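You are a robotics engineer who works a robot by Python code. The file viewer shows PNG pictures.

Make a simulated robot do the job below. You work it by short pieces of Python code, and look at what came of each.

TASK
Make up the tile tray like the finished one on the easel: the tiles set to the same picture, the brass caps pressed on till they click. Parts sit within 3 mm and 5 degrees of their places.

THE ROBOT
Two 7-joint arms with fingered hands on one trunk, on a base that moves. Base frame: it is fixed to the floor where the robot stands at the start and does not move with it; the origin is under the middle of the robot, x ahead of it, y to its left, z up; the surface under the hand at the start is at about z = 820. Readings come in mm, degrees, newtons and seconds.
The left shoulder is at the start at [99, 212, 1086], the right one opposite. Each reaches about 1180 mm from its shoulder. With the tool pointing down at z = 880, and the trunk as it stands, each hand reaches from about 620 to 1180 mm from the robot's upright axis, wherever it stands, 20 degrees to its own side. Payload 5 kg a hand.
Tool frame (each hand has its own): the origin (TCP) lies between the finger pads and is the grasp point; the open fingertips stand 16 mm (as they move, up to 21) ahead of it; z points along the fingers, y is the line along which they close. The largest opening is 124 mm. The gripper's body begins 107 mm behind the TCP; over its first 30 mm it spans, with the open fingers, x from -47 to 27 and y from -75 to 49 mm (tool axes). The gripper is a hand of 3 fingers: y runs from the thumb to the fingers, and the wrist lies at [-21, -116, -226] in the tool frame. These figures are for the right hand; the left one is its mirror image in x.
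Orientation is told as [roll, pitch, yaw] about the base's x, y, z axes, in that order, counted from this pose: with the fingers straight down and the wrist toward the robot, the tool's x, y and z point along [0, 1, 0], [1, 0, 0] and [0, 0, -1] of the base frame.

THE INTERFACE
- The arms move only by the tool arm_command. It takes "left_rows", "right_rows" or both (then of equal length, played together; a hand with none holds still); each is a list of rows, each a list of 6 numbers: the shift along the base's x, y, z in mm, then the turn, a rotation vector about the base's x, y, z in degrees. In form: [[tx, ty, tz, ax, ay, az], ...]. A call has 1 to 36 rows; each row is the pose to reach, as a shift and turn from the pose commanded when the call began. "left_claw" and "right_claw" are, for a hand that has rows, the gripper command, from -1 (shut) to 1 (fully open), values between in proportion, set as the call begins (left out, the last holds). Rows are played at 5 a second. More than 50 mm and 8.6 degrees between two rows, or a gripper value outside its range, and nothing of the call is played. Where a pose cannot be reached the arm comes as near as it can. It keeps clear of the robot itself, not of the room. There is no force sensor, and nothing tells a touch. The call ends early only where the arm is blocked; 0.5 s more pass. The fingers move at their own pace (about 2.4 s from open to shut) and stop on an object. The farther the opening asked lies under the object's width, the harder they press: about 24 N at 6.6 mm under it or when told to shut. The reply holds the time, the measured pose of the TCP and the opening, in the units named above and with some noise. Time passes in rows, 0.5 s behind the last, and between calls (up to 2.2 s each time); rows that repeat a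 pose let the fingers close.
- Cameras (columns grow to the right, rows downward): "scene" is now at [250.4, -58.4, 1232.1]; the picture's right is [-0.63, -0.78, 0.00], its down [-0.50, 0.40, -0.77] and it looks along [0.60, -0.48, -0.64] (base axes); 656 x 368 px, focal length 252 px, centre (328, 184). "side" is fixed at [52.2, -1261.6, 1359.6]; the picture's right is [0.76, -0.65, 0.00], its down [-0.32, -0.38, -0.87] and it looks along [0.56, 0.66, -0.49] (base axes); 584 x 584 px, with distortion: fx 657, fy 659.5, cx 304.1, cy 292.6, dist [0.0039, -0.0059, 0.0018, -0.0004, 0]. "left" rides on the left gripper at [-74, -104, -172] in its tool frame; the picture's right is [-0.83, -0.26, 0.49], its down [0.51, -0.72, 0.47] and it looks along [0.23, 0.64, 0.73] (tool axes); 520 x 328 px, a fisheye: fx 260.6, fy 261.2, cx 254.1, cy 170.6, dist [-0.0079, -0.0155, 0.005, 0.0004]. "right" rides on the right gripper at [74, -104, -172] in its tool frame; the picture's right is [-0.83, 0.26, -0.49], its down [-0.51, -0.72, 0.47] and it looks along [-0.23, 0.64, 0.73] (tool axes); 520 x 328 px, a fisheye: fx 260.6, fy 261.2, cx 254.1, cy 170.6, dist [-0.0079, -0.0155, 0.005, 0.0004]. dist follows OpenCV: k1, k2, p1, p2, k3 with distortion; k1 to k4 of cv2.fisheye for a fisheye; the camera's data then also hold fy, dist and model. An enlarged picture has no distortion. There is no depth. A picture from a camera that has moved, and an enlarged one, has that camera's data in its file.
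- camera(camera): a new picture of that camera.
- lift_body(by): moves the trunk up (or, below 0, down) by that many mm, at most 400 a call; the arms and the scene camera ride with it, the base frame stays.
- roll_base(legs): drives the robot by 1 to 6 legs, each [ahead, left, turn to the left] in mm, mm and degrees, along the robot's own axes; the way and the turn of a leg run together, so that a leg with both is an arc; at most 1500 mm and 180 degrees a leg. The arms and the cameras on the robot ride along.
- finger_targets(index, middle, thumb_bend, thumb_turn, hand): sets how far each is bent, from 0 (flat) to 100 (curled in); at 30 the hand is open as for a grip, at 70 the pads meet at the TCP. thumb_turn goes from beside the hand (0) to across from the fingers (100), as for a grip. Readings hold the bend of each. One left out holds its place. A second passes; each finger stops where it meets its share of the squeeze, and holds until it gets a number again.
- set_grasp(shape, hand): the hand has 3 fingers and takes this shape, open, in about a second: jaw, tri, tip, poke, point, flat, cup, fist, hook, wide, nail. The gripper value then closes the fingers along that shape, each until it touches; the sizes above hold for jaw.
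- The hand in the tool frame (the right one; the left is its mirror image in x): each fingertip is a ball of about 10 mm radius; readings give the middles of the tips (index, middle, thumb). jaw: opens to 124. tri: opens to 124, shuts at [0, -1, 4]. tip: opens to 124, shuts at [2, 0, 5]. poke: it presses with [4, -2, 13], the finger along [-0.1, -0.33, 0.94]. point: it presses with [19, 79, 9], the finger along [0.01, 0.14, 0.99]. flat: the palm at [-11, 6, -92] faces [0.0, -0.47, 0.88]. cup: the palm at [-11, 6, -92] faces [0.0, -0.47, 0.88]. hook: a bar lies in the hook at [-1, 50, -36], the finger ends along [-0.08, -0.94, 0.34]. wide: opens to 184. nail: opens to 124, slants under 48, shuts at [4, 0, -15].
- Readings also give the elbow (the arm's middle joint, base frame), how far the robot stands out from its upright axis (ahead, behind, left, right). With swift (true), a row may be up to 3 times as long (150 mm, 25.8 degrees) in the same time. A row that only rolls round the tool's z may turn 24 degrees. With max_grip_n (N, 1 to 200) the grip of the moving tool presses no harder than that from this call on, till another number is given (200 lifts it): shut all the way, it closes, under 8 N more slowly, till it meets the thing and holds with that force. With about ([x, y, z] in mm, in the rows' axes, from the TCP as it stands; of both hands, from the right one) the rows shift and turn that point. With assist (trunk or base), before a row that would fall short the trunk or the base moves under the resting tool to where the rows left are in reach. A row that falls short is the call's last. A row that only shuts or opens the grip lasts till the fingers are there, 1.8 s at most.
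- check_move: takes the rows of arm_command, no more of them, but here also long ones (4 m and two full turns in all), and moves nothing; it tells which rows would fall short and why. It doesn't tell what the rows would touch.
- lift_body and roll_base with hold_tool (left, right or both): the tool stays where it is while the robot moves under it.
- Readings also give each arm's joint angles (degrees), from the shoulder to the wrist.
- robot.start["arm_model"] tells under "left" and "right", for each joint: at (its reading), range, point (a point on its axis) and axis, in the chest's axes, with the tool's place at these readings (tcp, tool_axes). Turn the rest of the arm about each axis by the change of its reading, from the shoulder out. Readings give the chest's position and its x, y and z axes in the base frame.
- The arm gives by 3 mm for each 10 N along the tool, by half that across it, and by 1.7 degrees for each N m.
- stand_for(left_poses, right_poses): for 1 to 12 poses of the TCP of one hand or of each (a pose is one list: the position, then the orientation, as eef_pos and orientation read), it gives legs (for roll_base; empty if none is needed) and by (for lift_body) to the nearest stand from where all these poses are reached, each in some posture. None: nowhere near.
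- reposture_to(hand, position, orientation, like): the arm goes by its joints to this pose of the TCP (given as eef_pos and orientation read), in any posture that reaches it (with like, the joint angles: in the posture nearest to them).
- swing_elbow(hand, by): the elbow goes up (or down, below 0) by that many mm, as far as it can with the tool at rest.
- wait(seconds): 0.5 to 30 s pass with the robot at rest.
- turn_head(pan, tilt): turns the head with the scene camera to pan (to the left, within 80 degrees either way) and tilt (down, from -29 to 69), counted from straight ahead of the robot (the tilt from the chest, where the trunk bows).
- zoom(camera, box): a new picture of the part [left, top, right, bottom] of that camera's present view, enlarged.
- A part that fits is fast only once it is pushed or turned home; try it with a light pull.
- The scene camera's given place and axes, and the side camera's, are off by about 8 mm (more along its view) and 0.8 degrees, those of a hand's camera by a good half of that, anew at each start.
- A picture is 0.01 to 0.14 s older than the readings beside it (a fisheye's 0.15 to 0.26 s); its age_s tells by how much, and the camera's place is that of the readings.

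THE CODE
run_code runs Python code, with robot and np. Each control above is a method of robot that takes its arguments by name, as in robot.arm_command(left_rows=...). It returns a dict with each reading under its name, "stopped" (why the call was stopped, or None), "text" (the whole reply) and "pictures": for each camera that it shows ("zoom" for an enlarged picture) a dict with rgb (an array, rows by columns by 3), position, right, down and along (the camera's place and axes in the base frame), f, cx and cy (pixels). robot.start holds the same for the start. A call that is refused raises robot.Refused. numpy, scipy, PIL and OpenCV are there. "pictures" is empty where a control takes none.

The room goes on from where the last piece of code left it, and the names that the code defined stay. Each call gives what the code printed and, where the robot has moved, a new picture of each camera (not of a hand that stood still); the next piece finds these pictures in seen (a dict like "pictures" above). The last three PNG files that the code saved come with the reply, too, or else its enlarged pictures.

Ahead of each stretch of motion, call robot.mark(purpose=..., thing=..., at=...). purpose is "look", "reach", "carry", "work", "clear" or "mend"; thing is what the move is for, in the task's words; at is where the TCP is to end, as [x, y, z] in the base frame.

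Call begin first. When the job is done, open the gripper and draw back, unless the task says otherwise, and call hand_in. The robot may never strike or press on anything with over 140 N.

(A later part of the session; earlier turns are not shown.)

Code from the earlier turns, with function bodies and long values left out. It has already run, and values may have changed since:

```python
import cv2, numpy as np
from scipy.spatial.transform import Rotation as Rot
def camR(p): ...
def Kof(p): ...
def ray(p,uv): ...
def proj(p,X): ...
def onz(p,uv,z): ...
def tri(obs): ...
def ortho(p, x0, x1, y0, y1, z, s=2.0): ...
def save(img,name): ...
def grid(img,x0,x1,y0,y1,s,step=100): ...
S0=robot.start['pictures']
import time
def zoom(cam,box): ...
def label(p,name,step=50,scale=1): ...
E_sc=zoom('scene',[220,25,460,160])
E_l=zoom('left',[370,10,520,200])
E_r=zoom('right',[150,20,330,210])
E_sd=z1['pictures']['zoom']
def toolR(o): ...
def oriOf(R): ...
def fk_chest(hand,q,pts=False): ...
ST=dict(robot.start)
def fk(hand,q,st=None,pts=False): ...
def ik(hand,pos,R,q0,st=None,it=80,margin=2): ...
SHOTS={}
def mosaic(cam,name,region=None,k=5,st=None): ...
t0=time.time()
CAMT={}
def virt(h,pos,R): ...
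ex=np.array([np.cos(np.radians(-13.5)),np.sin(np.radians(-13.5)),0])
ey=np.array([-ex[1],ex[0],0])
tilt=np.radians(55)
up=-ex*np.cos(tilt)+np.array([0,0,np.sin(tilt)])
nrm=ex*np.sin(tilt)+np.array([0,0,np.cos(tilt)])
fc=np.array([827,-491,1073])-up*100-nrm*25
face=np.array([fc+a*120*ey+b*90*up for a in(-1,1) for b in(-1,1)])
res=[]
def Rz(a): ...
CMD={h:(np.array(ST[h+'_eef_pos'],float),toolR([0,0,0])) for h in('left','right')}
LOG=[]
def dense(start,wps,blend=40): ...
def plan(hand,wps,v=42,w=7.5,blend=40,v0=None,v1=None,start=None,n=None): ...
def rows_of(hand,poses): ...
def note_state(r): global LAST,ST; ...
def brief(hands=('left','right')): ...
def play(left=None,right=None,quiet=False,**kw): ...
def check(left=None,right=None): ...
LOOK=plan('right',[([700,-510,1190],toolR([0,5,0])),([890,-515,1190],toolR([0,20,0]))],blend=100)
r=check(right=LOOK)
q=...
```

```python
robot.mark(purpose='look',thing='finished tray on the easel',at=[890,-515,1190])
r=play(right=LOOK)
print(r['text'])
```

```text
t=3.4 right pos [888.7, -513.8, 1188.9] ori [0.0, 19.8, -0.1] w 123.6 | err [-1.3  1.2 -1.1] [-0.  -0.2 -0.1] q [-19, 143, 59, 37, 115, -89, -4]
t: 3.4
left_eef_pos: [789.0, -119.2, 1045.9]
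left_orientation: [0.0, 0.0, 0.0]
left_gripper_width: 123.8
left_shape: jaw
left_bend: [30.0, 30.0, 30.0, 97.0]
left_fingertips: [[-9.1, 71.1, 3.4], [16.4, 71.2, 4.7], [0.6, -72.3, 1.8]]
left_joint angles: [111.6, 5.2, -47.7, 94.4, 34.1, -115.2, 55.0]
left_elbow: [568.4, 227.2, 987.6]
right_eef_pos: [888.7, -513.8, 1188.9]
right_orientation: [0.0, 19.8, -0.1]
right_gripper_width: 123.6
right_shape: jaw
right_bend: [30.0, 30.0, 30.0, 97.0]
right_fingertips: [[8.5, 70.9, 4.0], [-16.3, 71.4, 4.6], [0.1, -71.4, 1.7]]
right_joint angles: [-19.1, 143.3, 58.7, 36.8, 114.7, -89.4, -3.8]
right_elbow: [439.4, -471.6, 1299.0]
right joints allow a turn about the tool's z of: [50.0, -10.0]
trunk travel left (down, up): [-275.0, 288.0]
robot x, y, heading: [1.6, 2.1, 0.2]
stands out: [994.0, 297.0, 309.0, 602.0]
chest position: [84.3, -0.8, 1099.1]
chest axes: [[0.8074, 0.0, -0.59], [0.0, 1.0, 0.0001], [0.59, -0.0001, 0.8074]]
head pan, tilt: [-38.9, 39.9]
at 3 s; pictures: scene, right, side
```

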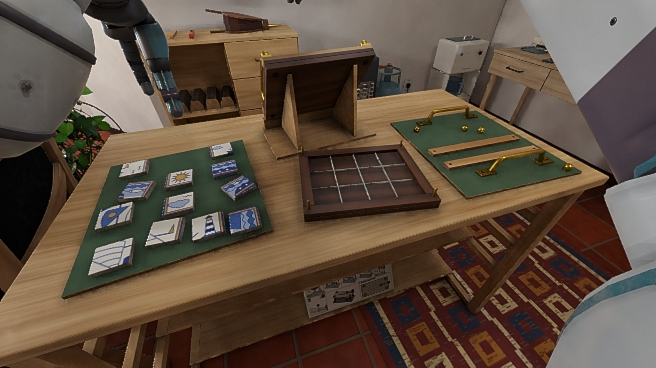

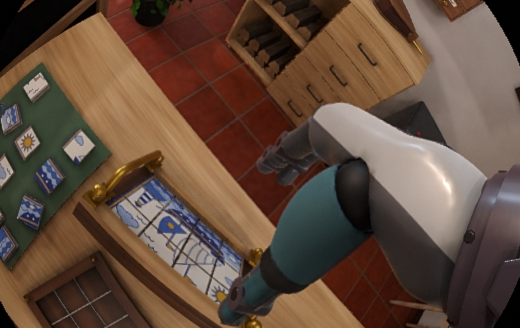

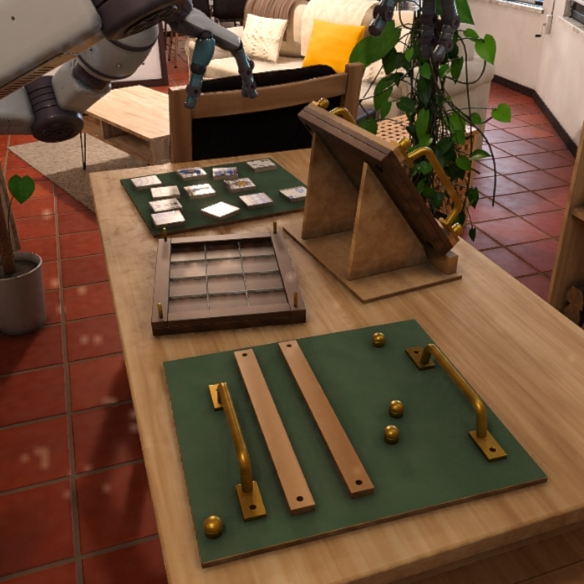

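```python
M=mosaic('right','r1',[0,50,290,328],k=6)
def plane_view(p,o,u,v,w,h,s=3.0):
    # o: centre, u: picture right, v: picture up
    W=int(w*s);H=int(h*s); a=(np.arange(W)+.5)/s-w/2; b=h/2-(np.arange(H)+.5)/s
    A,B=np.meshgrid(a,b); X=np.array(o,float)+A[...,None]*np.array(u)+B[...,None]*np.array(v)
    uv=(proj(p,X.reshape(-1,3))-.5).astype(np.float32)
    return cv2.remap(np.ascontiguousarray(p['rgb']),uv[:,0].reshape(H,W),uv[:,1].reshape(H,W),cv2.INTER_CUBIC)
save(M['rgb'][850:1968,380:1700],'a.png')
save(plane_view(M,fc,ey,up,360,300,3),'b.png')
```

```text
at 3 s; pictures: a.png, b.png
```

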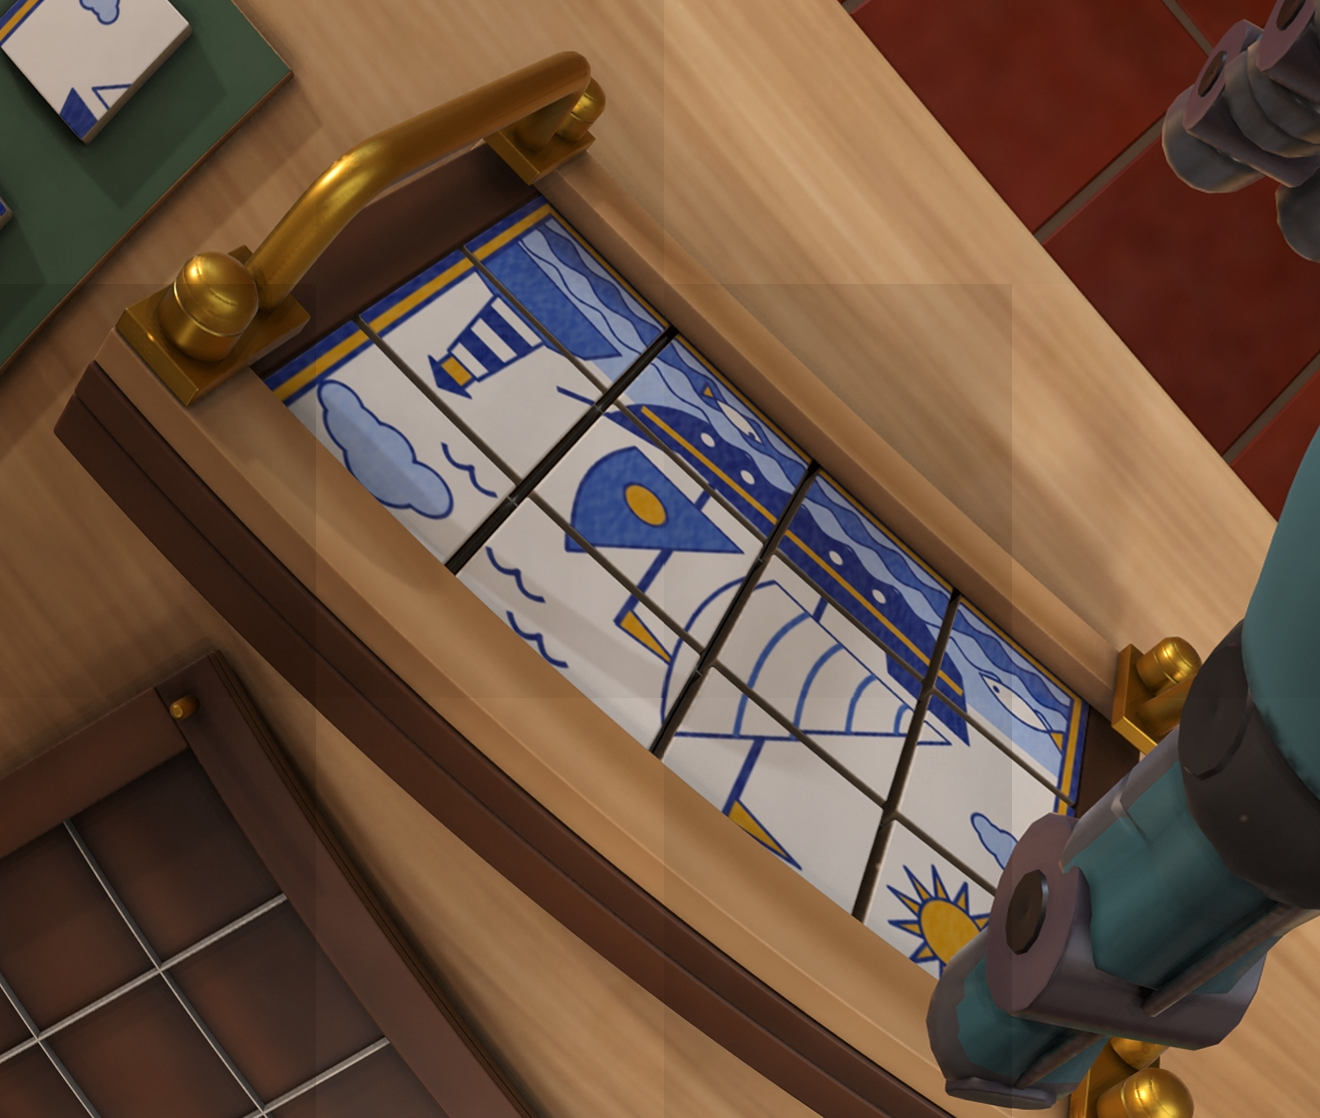

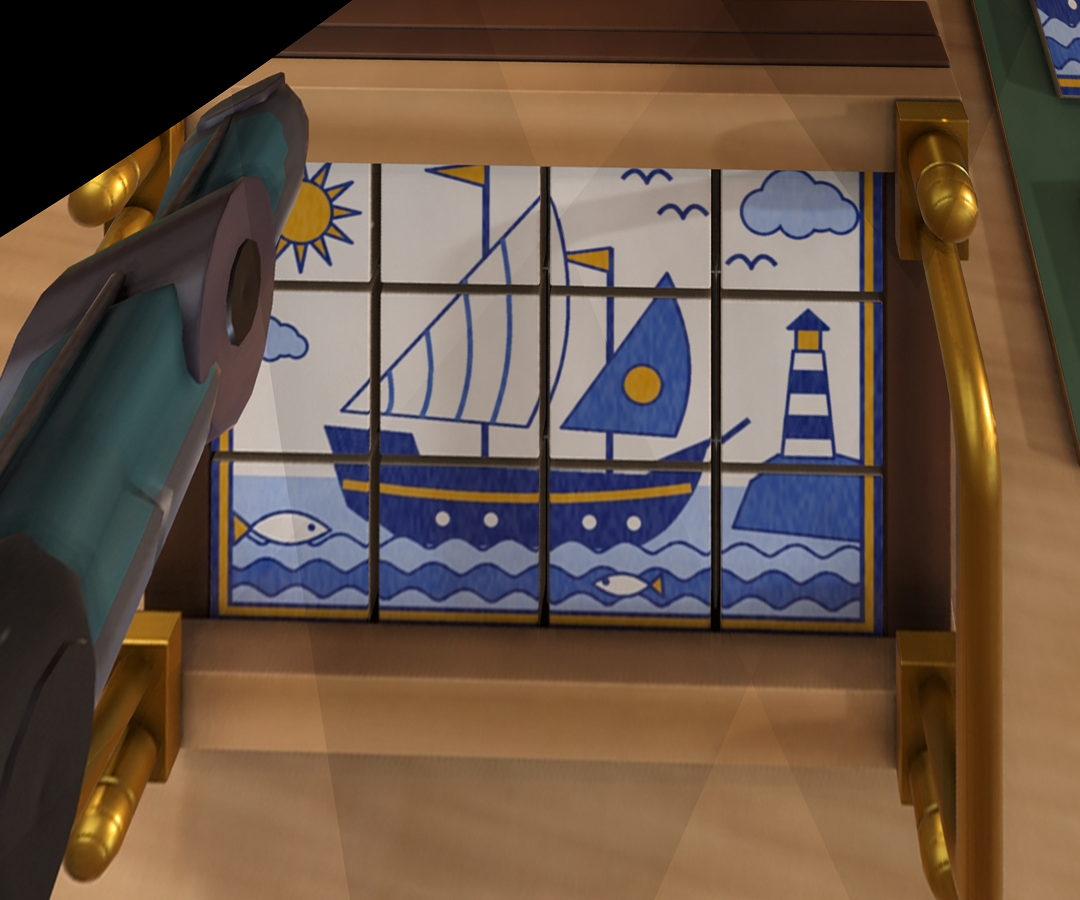

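```python
for n in('l0','r0','r1'):
    M=SHOTS[n]; h=M['cam']; Rt=toolR(M['st'][h+'_orientation'])
    print(n,Rt.T@(M['position']-M['st'][h+'_eef_pos']),np.round(camR(M)@Rt,4).tolist())
pl=robot.camera(camera='left')['pictures']['left']; print(pl['position'],SHOTS['l0']['position'])
ps=robot.camera(camera='scene')['pictures']['scene']; print(ps['position'],SHOTS['sc0']['position'],np.round(ps['along'],4).tolist())
def ortho(p,x0,x1,y0,y1,z,s=2.0):
    return plane_view(p,[(x0+x1)/2,(y0+y1)/2,z],[0,-1,0],[1,0,0],y1-y0,x1-x0,s)
ims=[grid(ortho(SHOTS[n],570,1070,-290,190,838,1.4),570,1070,-290,190,1.4) for n in('r0','l0','sc0','sd0')]
save(np.vstack([np.hstack(ims[:2]),np.hstack(ims[2:])]),'a.png')
```

```text
l0 [ -72.7 -102.2 -170.3] [[-0.8302, -0.2615, 0.4923], [0.5069, -0.7215, 0.4717], [0.2318, 0.6411, 0.7316]]
r0 [  74.2 -105.  -171.2] [[-0.8292, 0.2621, -0.4938], [-0.5083, -0.7211, 0.4708], [-0.2326, 0.6414, 0.7311]]
r1 [  73.63 -105.76 -170.88] [[-0.8298, 0.2627, -0.4924], [-0.5085, -0.7194, 0.4731], [-0.23, 0.6431, 0.7306]]
[ 686.7 -192.  1216.2] [ 687.  -191.9 1216. ]
[ 250.1  -58.5 1232. ] [ 250.4  -58.4 1232.1] [0.5976, -0.4816, -0.6411]
at 3 s; pictures: a.png
```

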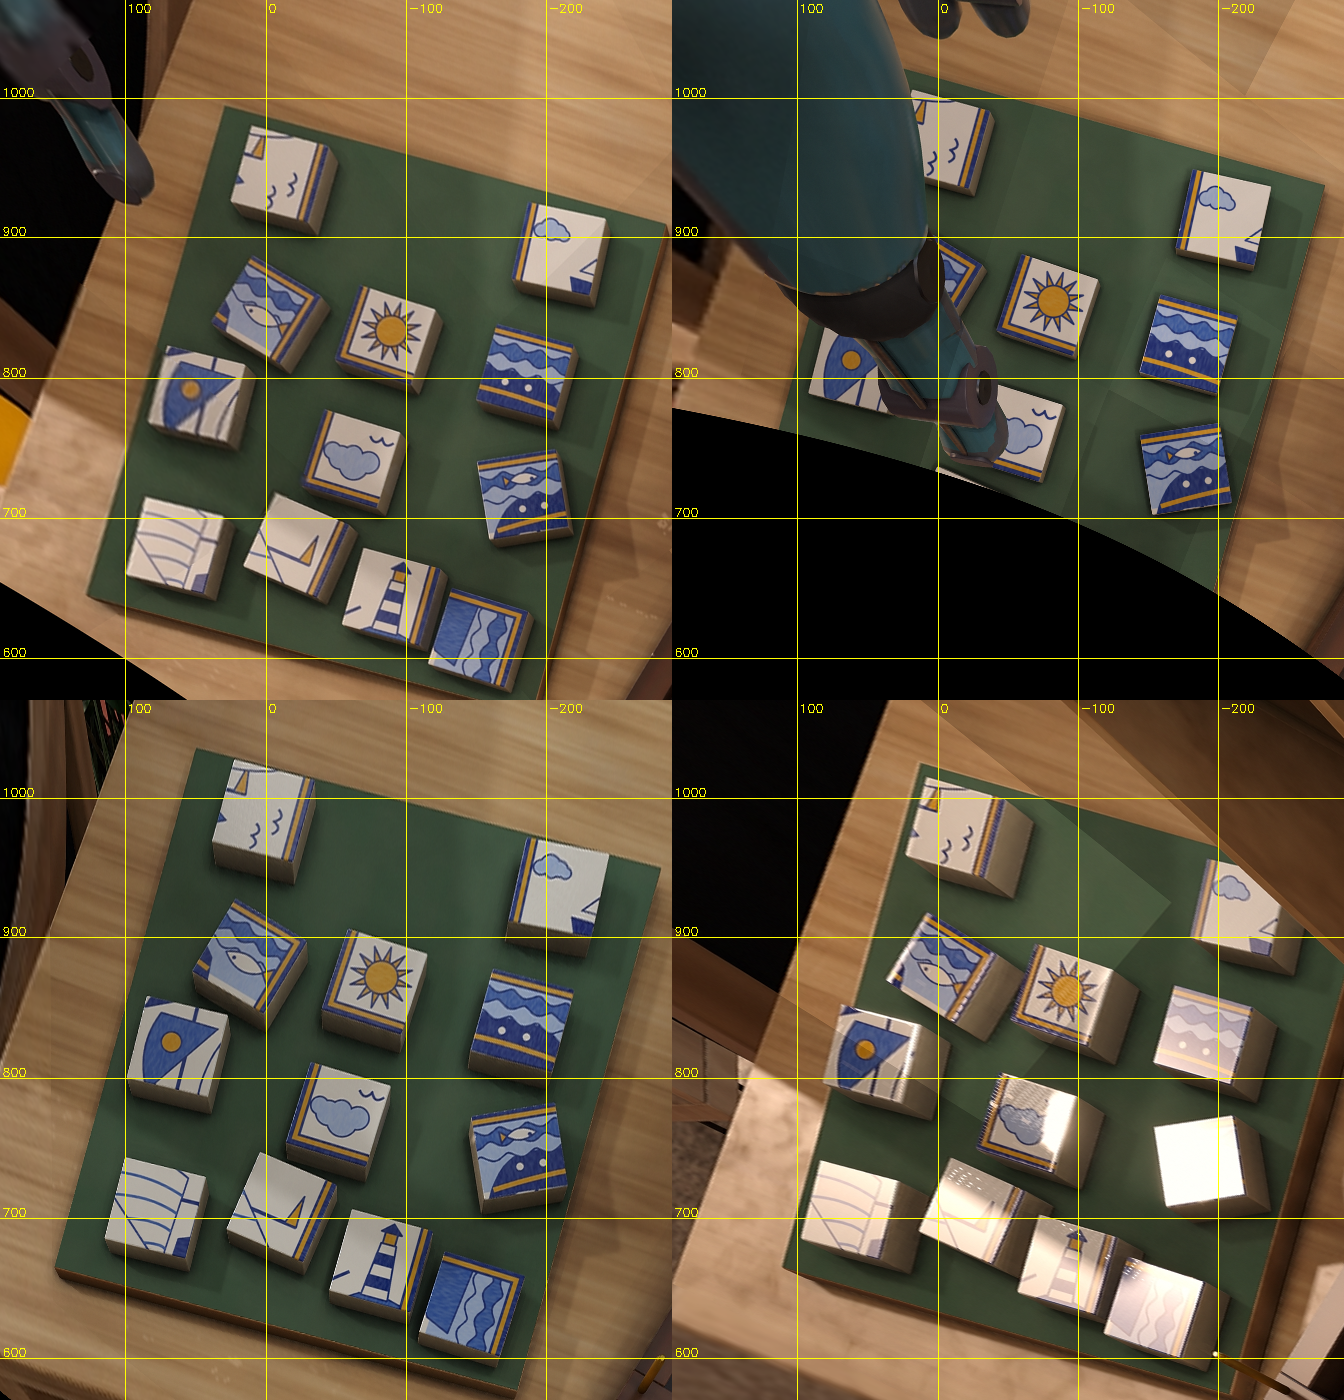

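```python
from scipy.optimize import least_squares
from scipy.sparse import lil_matrix
CAL={c:np.zeros(6) for c in('scene','side','left','right')}   # mount error in the camera's own axes: mm, deg
DEL={}                                                        # per-shot residual
def corr(M,cal=None,d=None):
    c=(CAL[M['cam']] if cal is None else cal)+(DEL.get(M.get('name'),np.zeros(6)) if d is None else d)
    U,_,Vt=np.linalg.svd(camR(M)); C=U@Vt
    C2=Rot.from_rotvec(np.radians(c[3:])).as_matrix().T@C
    o=dict(M); o['position']=M['position']+C.T@c[:3]; o['right'],o['down'],o['along']=C2
    return o
def G(n): return corr(SHOTS[n])
def gray(i): return cv2.cvtColor(i,cv2.COLOR_RGB2GRAY).astype(np.float32)
def patch(p,X,size,s=3.0): return plane_view(p,X,[0,-1,0],[1,0,0],size,size,s)
def match(pa,pb,X,size=18,rad=30,s=3.0,Xb=None):
    Xb=X if Xb is None else Xb
    a=patch(pa,X,size,s).astype(np.float32); b=patch(pb,Xb,size+2*rad,s).astype(np.float32)
    a=cv2.GaussianBlur(a,(0,0),1.0); b=cv2.GaussianBlur(b,(0,0),1.0)
    r=cv2.matchTemplate(b,a,cv2.TM_CCOEFF_NORMED); i,j=np.unravel_index(r.argmax(),r.shape)
    if not(0<i<r.shape[0]-1 and 0<j<r.shape[1]-1): return None,0,0
    w=r[i-1:i+2,j-1:j+2]; g=np.array([(w[2,1]-w[0,1])/2,(w[1,2]-w[1,0])/2])
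    Hh=np.array([[w[2,1]-2*w[1,1]+w[0,1],(w[2,2]-w[2,0]-w[0,2]+w[0,0])/4],[0,w[1,2]-2*w[1,1]+w[1,0]]]); Hh[1,0]=Hh[0,1]
    ev=np.linalg.eigvalsh(-Hh)
    if ev[0]<=0: return None,0,0
    d=-np.linalg.solve(Hh,g)
    if np.abs(d).max()>1: return None,0,0
    c0=(r.shape[0]-1)/2
    return np.array(Xb)+np.array([-(i+d[0]-c0)/s,-(j+d[1]-c0)/s,0]),float(r[i,j]),float(ev[0]/ev[1])
def inview(p,X,m=15):
    uv=proj(p,X)[0]; H,W=p['rgb'].shape[:2]
    return m<uv[0]<W-m and m<uv[1]<H-m
# tile centres as seen in sc0's plan picture
def px2xy(c,r): return np.array([1070-(r-700)/1.4,190-c/1.4,838])
TC0={'birds':(266,810),'fishc':(250,955),'sun':(376,978),'stern':(560,888),'hull':(523,1015),'bluesail':(180,1045),'cloud':(338,1115),'bow':(518,1150),'sail':(158,1207),'flag':(282,1205),'light':(381,1258),'rock':(472,1302)}
TRK=[]
for k,(c,r_) in TC0.items():
    X=px2xy(c,r_); tr={'sc0':proj(G('sc0'),X)[0]}; out=[]
    for n in('r0','l0','r1','sd0'):
        if not inview(G(n),X): continue
        Y,sc,an=match(G('sc0'),G(n),X,size=44,rad=45,s=2)
        if Y is not None and sc>.6: tr[n]=proj(G(n),Y)[0]; out.append((n,(Y-X)[:2].round(1).tolist(),round(sc,2)))
    TRK.append(dict(name=k,obs=tr)); print(k,out)
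ims=[grid(ortho(SHOTS[n],380,820,-640,-180,840,1.5),380,820,-640,-180,1.5) for n in('r0','r1','sc0','sd0')]
save(np.vstack([np.hstack(ims[:2]),np.hstack(ims[2:])]),'a.png')
```

```text
birds [('r0', [-44.7, -10.9], 0.86), ('l0', [-20.1, -3.4], 0.63), ('r1', [-36.1, -6.7], 0.93), ('sd0', [-11.6, -13.2], 0.92)]
fishc [('r0', [-38.2, -11.0], 0.83), ('r1', [-32.3, -6.8], 0.91), ('sd0', [-8.5, -13.3], 0.84)]
sun [('r0', [-38.3, -7.4], 0.85), ('l0', [-17.1, -0.4], 0.91), ('r1', [-32.4, -4.4], 0.93), ('sd0', [-9.7, -10.1], 0.88)]
stern [('r0', [-44.4, -0.1], 0.74), ('l0', [-22.1, 5.1], 0.86), ('r1', [-36.6, 0.6], 0.85)]
hull [('r0', [-37.7, -1.4], 0.8), ('l0', [-17.6, 4.3], 0.88), ('r1', [-32.3, -0.4], 0.9)]
bluesail [('r0', [-34.5, -13.0], 0.92), ('sd0', [-5.8, -14.9], 0.91)]
cloud [('r0', [-31.4, -9.3], 0.74)]
bow [('r0', [-31.4, -1.7], 0.85), ('l0', [-13.3, 4.2], 0.91), ('r1', [-28.3, -0.8], 0.92)]
sail [('r0', [-27.1, -13.2], 0.76)]
flag [('r0', [-27.0, -10.0], 0.89)]
light [('r0', [-25.8, -6.7], 0.91)]
rock [('r0', [-25.0, -3.3], 0.85)]
at 3 s; pictures: a.png
```

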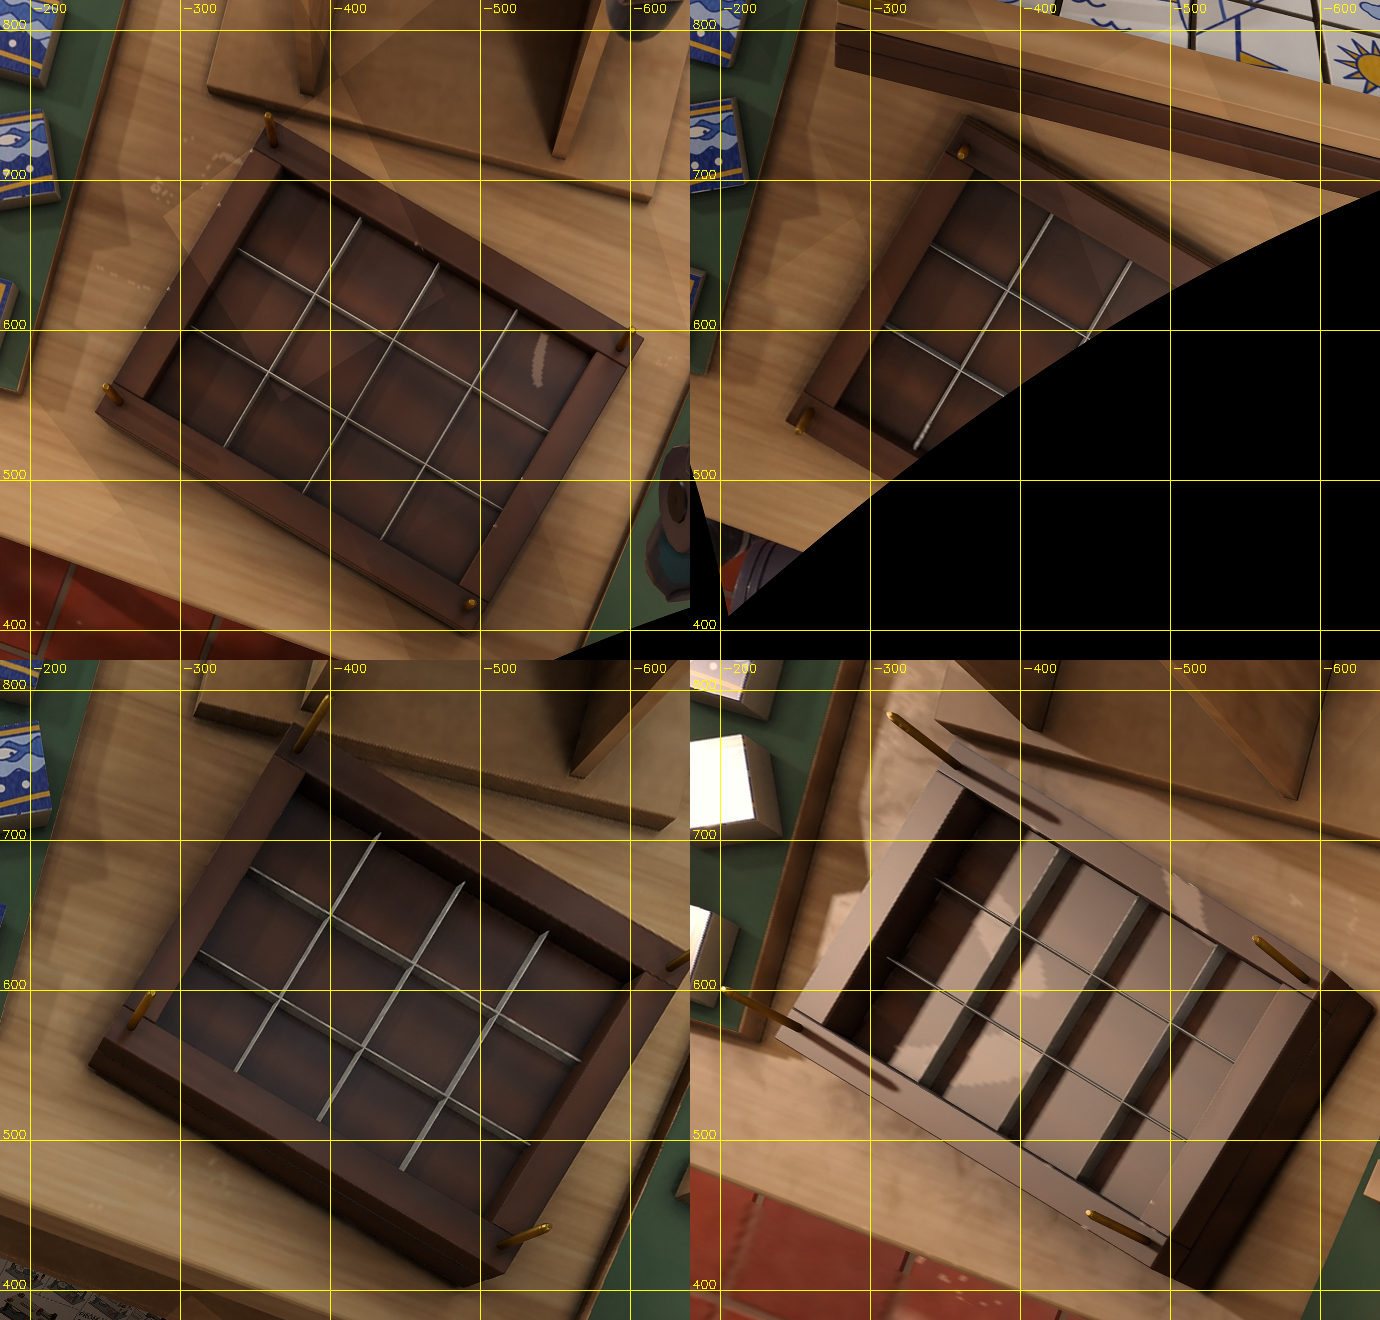

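```python
def pick(n,c,r,x1,y1,z,s,off=(0,0),raw=True):
    X=np.array([x1-(r-off[1]+.5)/s,y1-(c-off[0]+.5)/s,z]); return proj(SHOTS[n] if raw else G(n),X)[0]
offs={'r0':(0,0),'r1':(690,0),'sc0':(0,660),'sd0':(690,660)}
man={'pinA':{'r0':(106,386),'r1':(799,431),'sc0':(151,993),'sd0':(723,989)},
'pinB':{'r0':(268,115),'r1':(962,154),'sc0':(326,697),'sd0':(889,715)},
'pinC':{'r0':(632,329),'sd0':(1255,939)},
'pinD':{'r0':(471,602),'sc0':(549,1226),'sd0':(1089,1213)},
'x1':{'r0':(316,294),'r1':(1008,291),'sc0':(331,914)},'x2':{'r0':(393,339),'sc0':(412,962)},'x3':{'r0':(471,386),'sc0':(497,1013)},
'x4':{'r0':(269,371),'r1':(961,369),'sc0':(281,996)},'x5':{'r0':(348,417),'sc0':(363,1045)},'x6':{'r0':(426,463),'sc0':(446,1096)},
'eL':{'r0':(207,86),'sc0':(197,703),'sd0':(935,719)},'eR':{'r0':(649,197),'sc0':(676,817)}}
MAN=[dict(name=k,obs={n:pick(n,c,r,820,-180,840,1.5,offs[n]) for n,(c,r) in v.items()},sig=2) for k,v in man.items()]
def via(zp,n,uv): return proj(SHOTS[n],zp['position']+ray(zp,uv)[0]*500)[0]
MAN.append(dict(name='capTL',sig=4,obs={'sc0':via(E_sc,'sc0',(123,79)),'l0':via(E_l,'l0',(243,314)),'r0':via(E_r,'r0',(221,87)),'sd0':via(E_sd,'sd0',(158,58)),'r1':np.array([380+211,850+296.])}))
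PRI={'scene':(6,.6),'side':(6,.6),'left':(3,.35),'right':(3,.35)}
def BA(tracks,shot_sig=(.4,.06),verbose=True,planes=None):
    names=sorted({n for t in tracks for n in t['obs']}); cams=list(CAL)
    tracks=[t for t in tracks if len(t['obs'])>=2 or 'fixed' in t]
    ob=[(i,names.index(n),uv,t.get('sig',1)) for i,t in enumerate(tracks) for n,uv in t['obs'].items()]
    ti=np.array([o[0] for o in ob]); si=np.array([o[1] for o in ob]); sg=np.array([o[3] for o in ob])*0.0005
    dc=np.array([camR(SHOTS[names[o[1]]])@ray(SHOTS[names[o[1]]],o[2])[0] for o in ob]); dc/=np.linalg.norm(dc,axis=1)[:,None]
    e1=np.cross(dc,[0,1,0]); e1/=np.linalg.norm(e1,axis=1)[:,None]; e2=np.cross(dc,e1)
    nc=len(cams)*6; ns=len(names)*6
    groups=sorted({t['plane'] for t in tracks if 'plane' in t}); gi=[(i,groups.index(t['plane'])) for i,t in enumerate(tracks) if 'plane' in t]
    fixed=[(i,np.array(t['fixed']),t.get('fsig',.5)) for i,t in enumerate(tracks) if 'fixed' in t]
    def state(x):
        Ps=[];Cs=[]
        for j,n in enumerate(names):
            M=SHOTS[n]; o=corr(M,x[cams.index(M['cam'])*6:][:6],x[nc+j*6:nc+j*6+6]); Ps.append(o['position']); Cs.append(camR(o))
        return np.array(Ps),np.array(Cs)
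    pri=np.r_[np.concatenate([[PRI[c][0]]*3+[PRI[c][1]]*3 for c in cams]),np.concatenate([[shot_sig[0]]*3+[shot_sig[1]]*3 for n in names])]
    def f(x):
        Ps,Cs=state(x); X=x[nc+ns+len(groups):].reshape(-1,3); zg=x[nc+ns:nc+ns+len(groups)]
        v=np.einsum('nij,nj->ni',Cs[si],X[ti]-Ps[si]); v/=np.linalg.norm(v,axis=1)[:,None]
        r=np.c_[(v*e1).sum(1),(v*e2).sum(1)]/sg[:,None]
        m=np.linalg.norm(r,axis=1)+1e-9; r=r*(np.sqrt(4*np.log1p(m*m/4))/m)[:,None] if robust else r
        return np.r_[r.ravel(),x[:nc+ns]/pri,[(X[i,2]-zg[g])/.25 for i,g in gi],np.ravel([(X[i]-F)/s for i,F,s in fixed])]
    X0=np.array([t['fixed'] if 'fixed' in t else tri([(G(n),uv) for n,uv in t['obs'].items()])[0] for t in tracks])
    z0=[np.median([X0[i,2] for i,g in gi if g==k]) for k in range(len(groups))]
    x=np.r_[np.concatenate([CAL[c] for c in cams]),np.concatenate([DEL.get(n,np.zeros(6)) for n in names]),z0,X0.ravel()]
    o3=nc+ns+len(groups)
    S=lil_matrix((len(ob)*2+nc+ns+len(gi)+3*len(fixed),len(x)))
    for k,(i,j,_,_) in enumerate(ob):
        c=cams.index(SHOTS[names[j]]['cam'])
        for a in(0,1): S[2*k+a,c*6:c*6+6]=1; S[2*k+a,nc+j*6:nc+j*6+6]=1; S[2*k+a,o3+3*i:o3+3*i+3]=1
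    b=2*len(ob)
    for k in range(nc+ns): S[b+k,k]=1
    b+=nc+ns
    for k,(i,g) in enumerate(gi): S[b+k,o3+3*i+2]=1; S[b+k,nc+ns+g]=1
    b+=len(gi)
    for k,(i,_,_) in enumerate(fixed):
        for a in range(3): S[b+3*k+a,o3+3*i+a]=1
    from scipy.optimize._numdiff import approx_derivative,group_columns
    from scipy.sparse import identity,diags
    from scipy.sparse.linalg import spsolve
    S=S.tocsr(); grp=group_columns(S)
    for robust,its in((False,3),(True,25)) if not np.any(np.concatenate(list(CAL.values()))) else ((True,25),):
        lam=1e-4; r=f(x)
        for it in range(its):
            J=approx_derivative(f,x,method='2-point',abs_step=1e-4,sparsity=(S,grp)); Hs=(J.T@J).tocsc(); g=J.T@r
            while lam<1e5:
                dx=-spsolve(Hs+lam*diags(Hs.diagonal()*1e-2+1e-6).tocsc(),g); r2=f(x+dx)
                if r2@r2<r@r: break
                lam*=10
            else: break
            done=r@r-r2@r2<1e-3; x=x+dx; r=r2; lam/=10
            if done: break
    for i,c in enumerate(cams): CAL[c]=x[i*6:i*6+6].copy()
    for j,n in enumerate(names): DEL[n]=x[nc+j*6:nc+j*6+6].copy()
    X=x[o3:].reshape(-1,3); robust=False; rr=np.linalg.norm(f(x)[:2*len(ob)].reshape(-1,2),axis=1)
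    for i,t in enumerate(tracks): t['X']=X[i]; t['res']=rr[ti==i].max()
    if verbose:
        cov=np.linalg.inv(Hs.toarray()) if len(x)<5000 else None
        for i,c in enumerate(cams): print(c,CAL[c].round(2),'+-',None if cov is None else np.sqrt(np.diag(cov)[i*6:i*6+6]).round(2))
        print({n:(int((si==j).sum()),round(float(np.median(rr[si==j])),2)) for j,n in enumerate(names)})
        print('planes',{g:(round(x[nc+ns+k],2),None if cov is None else round(np.sqrt(cov[nc+ns+k,nc+ns+k]),2)) for k,g in enumerate(groups)})
    return tracks
for t in TRK: t['sig']=3; t['plane']='tile'
T=BA(TRK+MAN)
for t in T: print(t['name'],t['X'].round(1),round(t['res'],1))
```

```text
scene [ 3.19  4.75 14.49 -0.6  -0.23  0.47] +- [2.73 2.67 2.62 0.23 0.21 0.16]
side [ 0.56  0.83  0.73 -0.03 -0.49  0.13] +- [4.   3.69 4.48 0.18 0.2  0.28]
left [ 1.6   0.07 -3.87 -0.05  0.16  0.06] +- [2.25 2.28 1.94 0.25 0.24 0.23]
right [-1.27 -5.15 -1.96  0.17  0.64  0.52] +- [2.25 2.07 2.12 0.14 0.17 0.13]
{'l0': (6, 0.12), 'r0': (25, 0.34), 'r1': (11, 0.41), 'sc0': (24, 0.33), 'sd0': (10, 0.45)}
planes {'tile': (np.float64(838.11), np.float64(1.93))}
birds [968.5  -6.  838.1] 0.4
fishc [868.8   5.5 838.1] 0.4
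sun [851.3 -81.6 838.1] 0.5
stern [ 910.4 -208.   838.1] 0.5
hull [ 824.  -182.1  838.1] 0.2
bluesail [807.6  54.  838.1] 0.5
cloud [758.3 -55.5 838.1] 0.4
bow [ 731.6 -178.5  838.1] 0.1
sail [696.8  69.6 838.1] 0.3
flag [697.2 -16.4 838.1] 0.3
light [659.4 -84.5 838.1] 0.2
rock [ 627.8 -146.7  838.1] 0.3
pinA [ 560.5 -258.8  869.3] 0.7
pinB [ 733.2 -362.5  868.4] 1.6
pinC [ 594.2 -592.3  868.5] 0.2
pinD [ 421.4 -488.2  869.7] 1.3
x1 [ 634.9 -389.1  839.1] 0.9
x2 [ 604.6 -441.3  837.7] 0.6
x3 [ 571.4 -493.8  838.6] 0.3
x4 [ 583.1 -357.2  839.1] 0.6
x5 [ 551.8 -410.2  838. ] 0.9
x6 [ 519.7 -462.8  837.6] 0.3
eL [ 790.  -313.5  824.7] 0.6
eR [ 706.1 -620.3  828. ] 0.5
capTL [ 854.2 -357.3 1066.3] 1.6
at 3 s; pictures: none, as the robot has not moved
```

```python
TCEN={t['name']:t['X'].copy() for t in TRK}
def gen(ref,others,pts,size=14,rad=3,minsc=.85,minan=.12,s=3.0,**kw):
    out=[]; pr=G(ref); PO={n:G(n) for n in others}
    for X in pts:
        if not inview(pr,X): continue
        ob={ref:proj(pr,X)[0]}
        for n,p in PO.items():
            if not inview(p,X): continue
            Y,sc,an=match(pr,p,X,size,rad,s)
            if Y is not None and sc>minsc and an>minan: ob[n]=proj(p,Y)[0]
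        if len(ob)>1: out.append(dict(obs=ob,**kw))
    return out
def corners(ref,x0,x1,y0,y1,z,n,dist,mask=None,s=2.0,q=.01):
    g=gray(ortho(G(ref),x0,x1,y0,y1,z,s)); g=cv2.GaussianBlur(g,(0,0),1.2); m=None
    if mask is not None:
        Hh,W=g.shape; Xg,Yg=np.meshgrid(x1-(np.arange(Hh)+.5)/s,y1-(np.arange(W)+.5)/s,indexing='ij'); m=mask(Xg,Yg).astype(np.uint8)
    c=cv2.goodFeaturesToTrack(g,n,q,dist*s,mask=m,blockSize=int(5*s))
    if c is None: return []
    c=c.reshape(-1,2); return [np.array([x1-(v+.5)/s,y1-(u+.5)/s,z]) for u,v in c]
def tile_tracks(ref,others,z,n=8,names=None):
    pts=[]
    for k,c in TCEN.items():
        if names is not None and k not in names: continue
        pts+=corners(ref,c[0]-30,c[0]+30,c[1]-30,c[1]+30,z,n,8,mask=lambda X,Y:np.hypot(X-c[0],Y-c[1])<20)
    return gen(ref,others,pts,plane='tile')
TT=tile_tracks('r0',['l0','r1','sc0','sd0'],838.1); print(len(TT))
T=BA(TT+MAN)
ims=[grid(ortho(G(n),200,780,-1050,-540,832,1.35),200,780,-1050,-540,1.35) for n in('sc0','sd0')]
save(np.hstack(ims),'a.png')
```

```text
63
scene [ 1.99  5.04 14.27 -0.45 -0.06  0.41] +- [2.05 1.74 2.31 0.09 0.11 0.09]
side [-0.75  0.1   2.67 -0.01 -0.42  0.05] +- [2.98 2.49 3.51 0.1  0.12 0.11]
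left [ 2.26 -1.05 -3.46 -0.05  0.21  0.14] +- [2.06 1.87 1.73 0.13 0.14 0.12]
right [-0.95 -5.63 -2.59  0.09  0.75  0.51] +- [1.97 1.84 1.93 0.08 0.09 0.09]
{'l0': (33, 0.11), 'r0': (76, 0.16), 'r1': (47, 0.15), 'sc0': (74, 0.15), 'sd0': (42, 0.1)}
planes {'tile': (np.float64(838.24), np.float64(1.6))}
at 3 s; pictures: a.png
```

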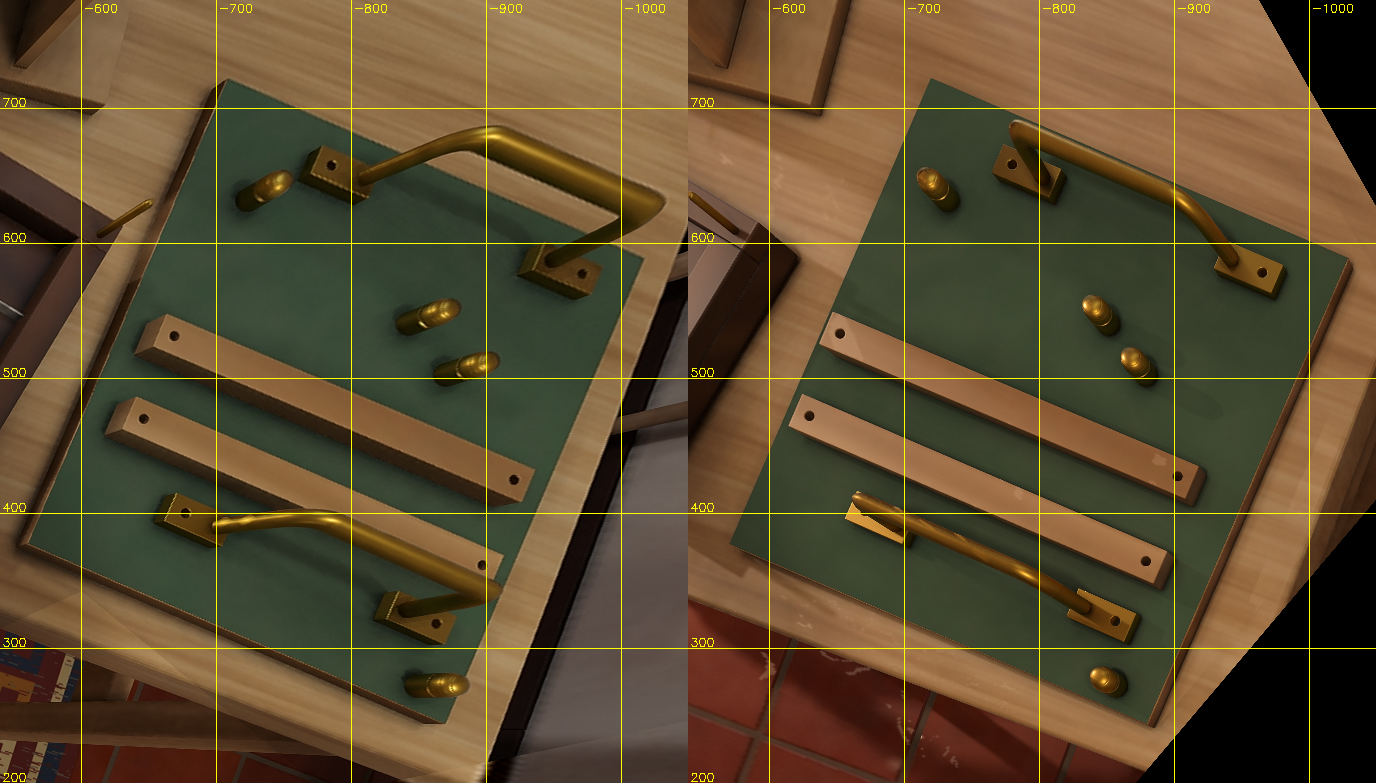

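```python
def blob(p,X,size=14,s=6.0,dark=True,it=2):
    X=np.array(X,float)
    for _ in range(it):
        g=cv2.GaussianBlur(gray(patch(p,X,size,s)),(0,0),1.5); n=g.shape[0]
        bg=np.median(np.r_[g[n//2-2:n//2+2,:4].ravel(),g[n//2-2:n//2+2,-4:].ravel(),g[:4,n//2-2:n//2+2].ravel(),g[-4:,n//2-2:n//2+2].ravel()])
        core=g[n//3:2*n//3,n//3:2*n//3]; lo=np.percentile(core,30)
        m=(g<(bg+lo)/2).astype(np.uint8); nl,lab,stt,cen=cv2.connectedComponentsWithStats(m)
        k=min(range(1,nl),key=lambda k:np.hypot(*(cen[k]-n/2))+(1e3 if stt[k,4]<100 else 0))
        cnt=max(cv2.findContours((lab==k).astype(np.uint8),cv2.RETR_EXTERNAL,cv2.CHAIN_APPROX_NONE)[0],key=len)
        (u,v),(a,b),_=cv2.fitEllipse(cv2.convexHull(cnt) if len(cv2.convexHull(cnt))>=5 else cnt)
        X=X+np.array([-(v+.5-n/2)/s,-(u+.5-n/2)/s,0])
    return X,(round(a/s,1),round(b/s,1))
def pxy(c,r,off=0): return np.array([780-(r+.5)/1.35,-540-(c-off+.5)/1.35,832])
holes={'s1L':((174,335),(839,333),'strip'),'s1R':((514,479),(1177,476),'strip'),'s2L':((143,418),(809,415),'strip'),'s2R':((482,565),(1146,561),'strip'),
'h1L':((331,164),(1012,163),'foot'),'h1R':((582,273),(1262,272),'foot'),'h2L':((185,513),None,'foot'),'h2R':((435,623),(1115,621),'foot')}
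HW=[]
for k,(a,b,pl) in holes.items():
    Xa,da=blob(G('sc0'),pxy(*a)); ob={'sc0':proj(G('sc0'),Xa)[0]}
    if b: Xb,db=blob(G('sd0'),pxy(*b,688)); ob['sd0']=proj(G('sd0'),Xb)[0]; print(k,Xa,da,Xb,db)
    HW.append(dict(name=k,obs=ob,plane=pl))
mats={'m1':((227,78),(931,78)),'m2':((643,258),(1349,258)),'m3':((445,723),(1149,722)),'m4':((27,544),(730,543))}
for k,(a,b) in mats.items(): HW.append(dict(name=k,obs={'sc0':proj(G('sc0'),pxy(*a))[0],'sd0':proj(G('sd0'),pxy(*b,688))[0]},plane='mat',sig=2))
T=BA(TT+MAN+HW)
for t in T:
    if 'name' in t: print(t['name'],t['X'].round(1),round(t['res'],1))
```

```text
s1L [ 531.08 -669.19  832.  ] (7.0, 7.2) [ 532.88 -652.63  832.  ] (7.3, 7.4)
s1R [ 424.5  -920.75  832.  ] (7.1, 7.2) [ 427.09 -902.7   832.  ] (7.3, 7.4)
s2L [ 469.76 -646.56  832.  ] (7.1, 7.2) [ 471.88 -629.99  832.  ] (7.3, 7.5)
s2R [ 361.29 -897.29  832.  ] (6.9, 7.3) [ 364.19 -879.2   832.  ] (7.2, 7.4)
h1L [ 657.38 -785.46  832.  ] (6.3, 7.2) [ 658.12 -780.19  832.  ] (6.8, 7.2)
h1R [ 577.08 -971.25  832.  ] (6.8, 6.9) [ 577.99 -965.46  832.  ] (7.0, 7.4)
h2R [ 317.96 -863.09  832.  ] (6.7, 7.2) [ 319.8  -856.53  832.  ] (7.0, 7.5)
scene [ 2.27  5.26 14.82 -0.42 -0.09  0.4 ] +- [2.02 1.73 2.27 0.08 0.11 0.09]
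side [-1.64  0.14  1.63 -0.01 -0.37  0.02] +- [2.83 2.21 3.38 0.09 0.11 0.1 ]
left [ 2.35 -0.85 -3.49 -0.03  0.21  0.11] +- [2.05 1.85 1.72 0.13 0.14 0.11]
right [-1.11 -5.59 -2.58  0.1   0.77  0.49] +- [1.96 1.83 1.92 0.08 0.09 0.09]
{'l0': (33, 0.12), 'r0': (76, 0.16), 'r1': (47, 0.16), 'sc0': (85, 0.13), 'sd0': (53, 0.15)}
planes {'foot': (np.float64(833.91), np.float64(1.71)), 'mat': (np.float64(827.51), np.float64(1.73)), 'strip': (np.float64(838.05), np.float64(1.69)), 'tile': (np.float64(838.31), np.float64(1.6))}
pinA [ 560.9 -259.7  869.8] 1.0
pinB [ 733.3 -363.6  869.4] 1.7
pinC [ 593.8 -593.1  870.3] 0.5
pinD [ 421.5 -489.   870.9] 0.9
x1 [ 635.1 -390.2  840.1] 1.0
x2 [ 604.7 -442.3  839. ] 1.0
x3 [ 571.4 -494.7  840. ] 0.1
x4 [ 583.4 -358.3  839.9] 0.9
x5 [ 552.  -411.2  839.1] 1.3
x6 [ 519.9 -463.8  838.9] 0.1
eL [ 789.9 -314.7  826. ] 0.8
eR [ 705.6 -621.1  830.2] 0.1
capTL [ 854.3 -357.9 1066.7] 2.0
s1L [ 527.1 -659.6  838. ] 0.0
s1R [ 422.3 -907.   838. ] 0.0
s2L [ 466.7 -637.3  838.1] 0.1
s2R [ 360.1 -883.8  838.1] 0.1
h1L [ 655.9 -782.   833.9] 0.2
h1R [ 576.  -966.7  833.9] 0.2
h2R [ 318.2 -858.3  834. ] 0.3
m1 [ 727.6 -715.8  827.5] 0.0
m2 [  593.  -1028.3   827.5] 0.3
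m3 [ 245.3 -878.9  827.5] 0.8
m4 [ 378.8 -566.1  827.5] 0.8
at 3 s; pictures: none, as the robot has not moved
```

```python
from scipy.ndimage import map_coordinates, gaussian_filter1d
from scipy.optimize import minimize
def samp(p,X):
    X=np.asarray(X,float); uv=(proj(p,X.reshape(-1,3))-.5).astype(np.float32); n=len(uv); pad=(-n)%512
    uv=np.r_[uv,np.zeros((pad,2),np.float32)].reshape(-1,512,2)
    return cv2.remap(p['rgb'],uv[...,0],uv[...,1],cv2.INTER_LINEAR).reshape(-1,3)[:n].reshape(X.shape).astype(np.float32)
def green(c): return np.clip(((c[...,1]-np.maximum(c[...,0],c[...,2]))/(c.sum(-1)+20))/.04,0,1)
def d2(a): a=np.radians(a); return np.array([np.cos(a),np.sin(a),0])
def edge_pts(p,A,B,nrm,rng=2.0,n=12,mode='grad',avg=1.5,trim=.08,sign=0):
    """offsets of the picture's edge from the model line A-B along nrm"""
    A=np.array(A,float);B=np.array(B,float); t=np.linspace(trim,1-trim,n); u=(B-A)/np.linalg.norm(B-A); o=np.arange(-rng-1,rng+1.01,.1); w=np.linspace(-avg,avg,7)
    P=A+(B-A)*t[:,None]; X=P[:,None,None,:]+o[None,:,None,None]*nrm+w[None,None,:,None]*u
    c=samp(p,X).mean(2); dc=gaussian_filter1d(c,2.0,axis=1,order=1)
    g=np.linalg.norm(dc,axis=2) if sign==0 else np.maximum(sign*dc.mean(2),0)*1.7
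    if mode=='green':
        gr=green(c); dg=np.maximum(gaussian_filter1d(gr,5.0,axis=1,order=1),0); g=g*(dg>.004)*(gr[:,-1:]>.5)
    g[:,:10]=0; g[:,-10:]=0; out=[]
    for i in range(n):
        j=g[i].argmax()
        if g[i,j]>.35 and 10<j<len(o)-11:
            a,b,cc=g[i,j-1:j+2]; dj=.5*(a-cc)/(a-2*b+cc) if a>0 and cc>0 and (a-2*b+cc)<0 else 0
            out.append(P[i]+(o[j]+dj*.1)*nrm)
    return out
UP0={'birds':-104,'fishc':146,'sun':76,'stern':-14,'hull':166,'bluesail':168,'cloud':163,'bow':-171,'sail':77,'flag':-115,'light':-14,'rock':76}
def fit_tile(views,c,yaw,z,size=None,coarse=True,mode='green',sil=True,rngs=(2.5,1.2,.8)):
    x=np.array([c[0],c[1],yaw,size or 56.]); 
    if coarse:
        def score(v):
            s=0;n=0
            for k in range(4):
                nr=d2(v[2]+90*k); tn=d2(v[2]+90*k+90); mid=np.array([v[0],v[1],z])+nr*x[3]/2; t=np.linspace(-24,24,9)[:,None,None]
                for p in views:
                    if (p['position']-mid)@nr>0: continue
                    o=np.array([1,2.5,4.])[None,:,None]
                    s+=green(samp(p,mid+t*tn+o*nr)).mean()-green(samp(p,mid+t*tn-o*nr)).mean()
            return -s
        best=min(((score([x[0]+a,x[1]+b,x[2]+g]),a,b,g) for a in(-4,-2,0,2,4) for b in(-4,-2,0,2,4) for g in(-4,0,4))); x[:3]+=best[1:]
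    for rng in rngs:
        E=[]
        for k in range(4):
            nr=d2(x[2]+90*k); tn=d2(x[2]+90*k+90); mid=np.array([x[0],x[1],z])+nr*x[3]/2
            for p in views:
                vis=(p['position']-mid)@nr>0
                if vis and (sil and rng>1.5): continue
                if not inview(p,mid): continue
                E+=[(k,P) for P in edge_pts(p,mid-tn*28,mid+tn*28,nr,rng,mode='grad' if vis else mode)]
        ks=np.array([e[0] for e in E]); P=np.array([e[1] for e in E]); x0=x.copy()
        def f(v):
            a=np.radians(v[2]+90*ks); return np.r_[(P[:,0]-v[0])*np.cos(a)+(P[:,1]-v[1])*np.sin(a)-v[3]/2,(v[3]-x0[3])*(50 if size else .1),(v[:3]-x0[:3])*.02]
        s=least_squares(f,x,loss='cauchy',f_scale=.25); x=s.x
    return x,np.bincount(ks[np.abs(s.fun[:-4])<.4],minlength=4),float(np.median(np.abs(s.fun[:-4])))
ZT=838.3
TILE={}
for k,c in TCEN.items():
    vs=[G(n) for n in('r0','sc0','r1')]+([G('l0')] if k in('sun','stern','hull','bow') else [])
    x,nn,e=fit_tile(vs,c,UP0[k],ZT); TILE[k]=x; print(k,x.round(2),nn,round(e,2))
def tview(p,x,z,size=70,s=3): return plane_view(p,[x[0],x[1],z],d2(x[2]-90),d2(x[2]),size,size,s)
LAY=[['sun','flag','birds','cloud'],['stern','sail','bluesail','light'],['fishc','hull','bow','rock']]
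save(np.vstack([np.hstack([tview(G('sc0'),TILE[k],ZT,61,4) for k in row]) for row in LAY]),'a.png')
```

```text
birds [ 968.3    -6.02 -105.57   57.86] [36 21 36 27] 0.14
fishc [869.02   3.96 148.5   57.59] [ 5  4 33 31] 0.1
sun [849.52 -81.98  71.43  57.87] [48 37 36 48] 0.1
stern [ 911.84 -208.39  -12.58   57.99] [36 47 44 46] 0.11
hull [ 821.33 -183.26  164.36   57.96] [35 44 42 48] 0.11
bluesail [807.65  54.3  165.49  57.47] [ 8  0 23 13] 0.1
cloud [759.39 -56.5  162.45  57.12] [10  2 36 23] 0.09
bow [ 731.89 -181.05 -171.28   57.95] [42 46 36 47] 0.12
sail [696.75  70.17  75.31  57.4 ] [16  7 11 15] 0.12
flag [ 698.06  -16.53 -113.95   54.44] [ 8 21 20  3] 0.08
light [660.01 -84.66 -15.93  54.46] [24 24  4 18] 0.11
rock [ 627.79 -148.39   72.21   57.94] [22 20 35 35] 0.11
at 3 s; pictures: a.png
```

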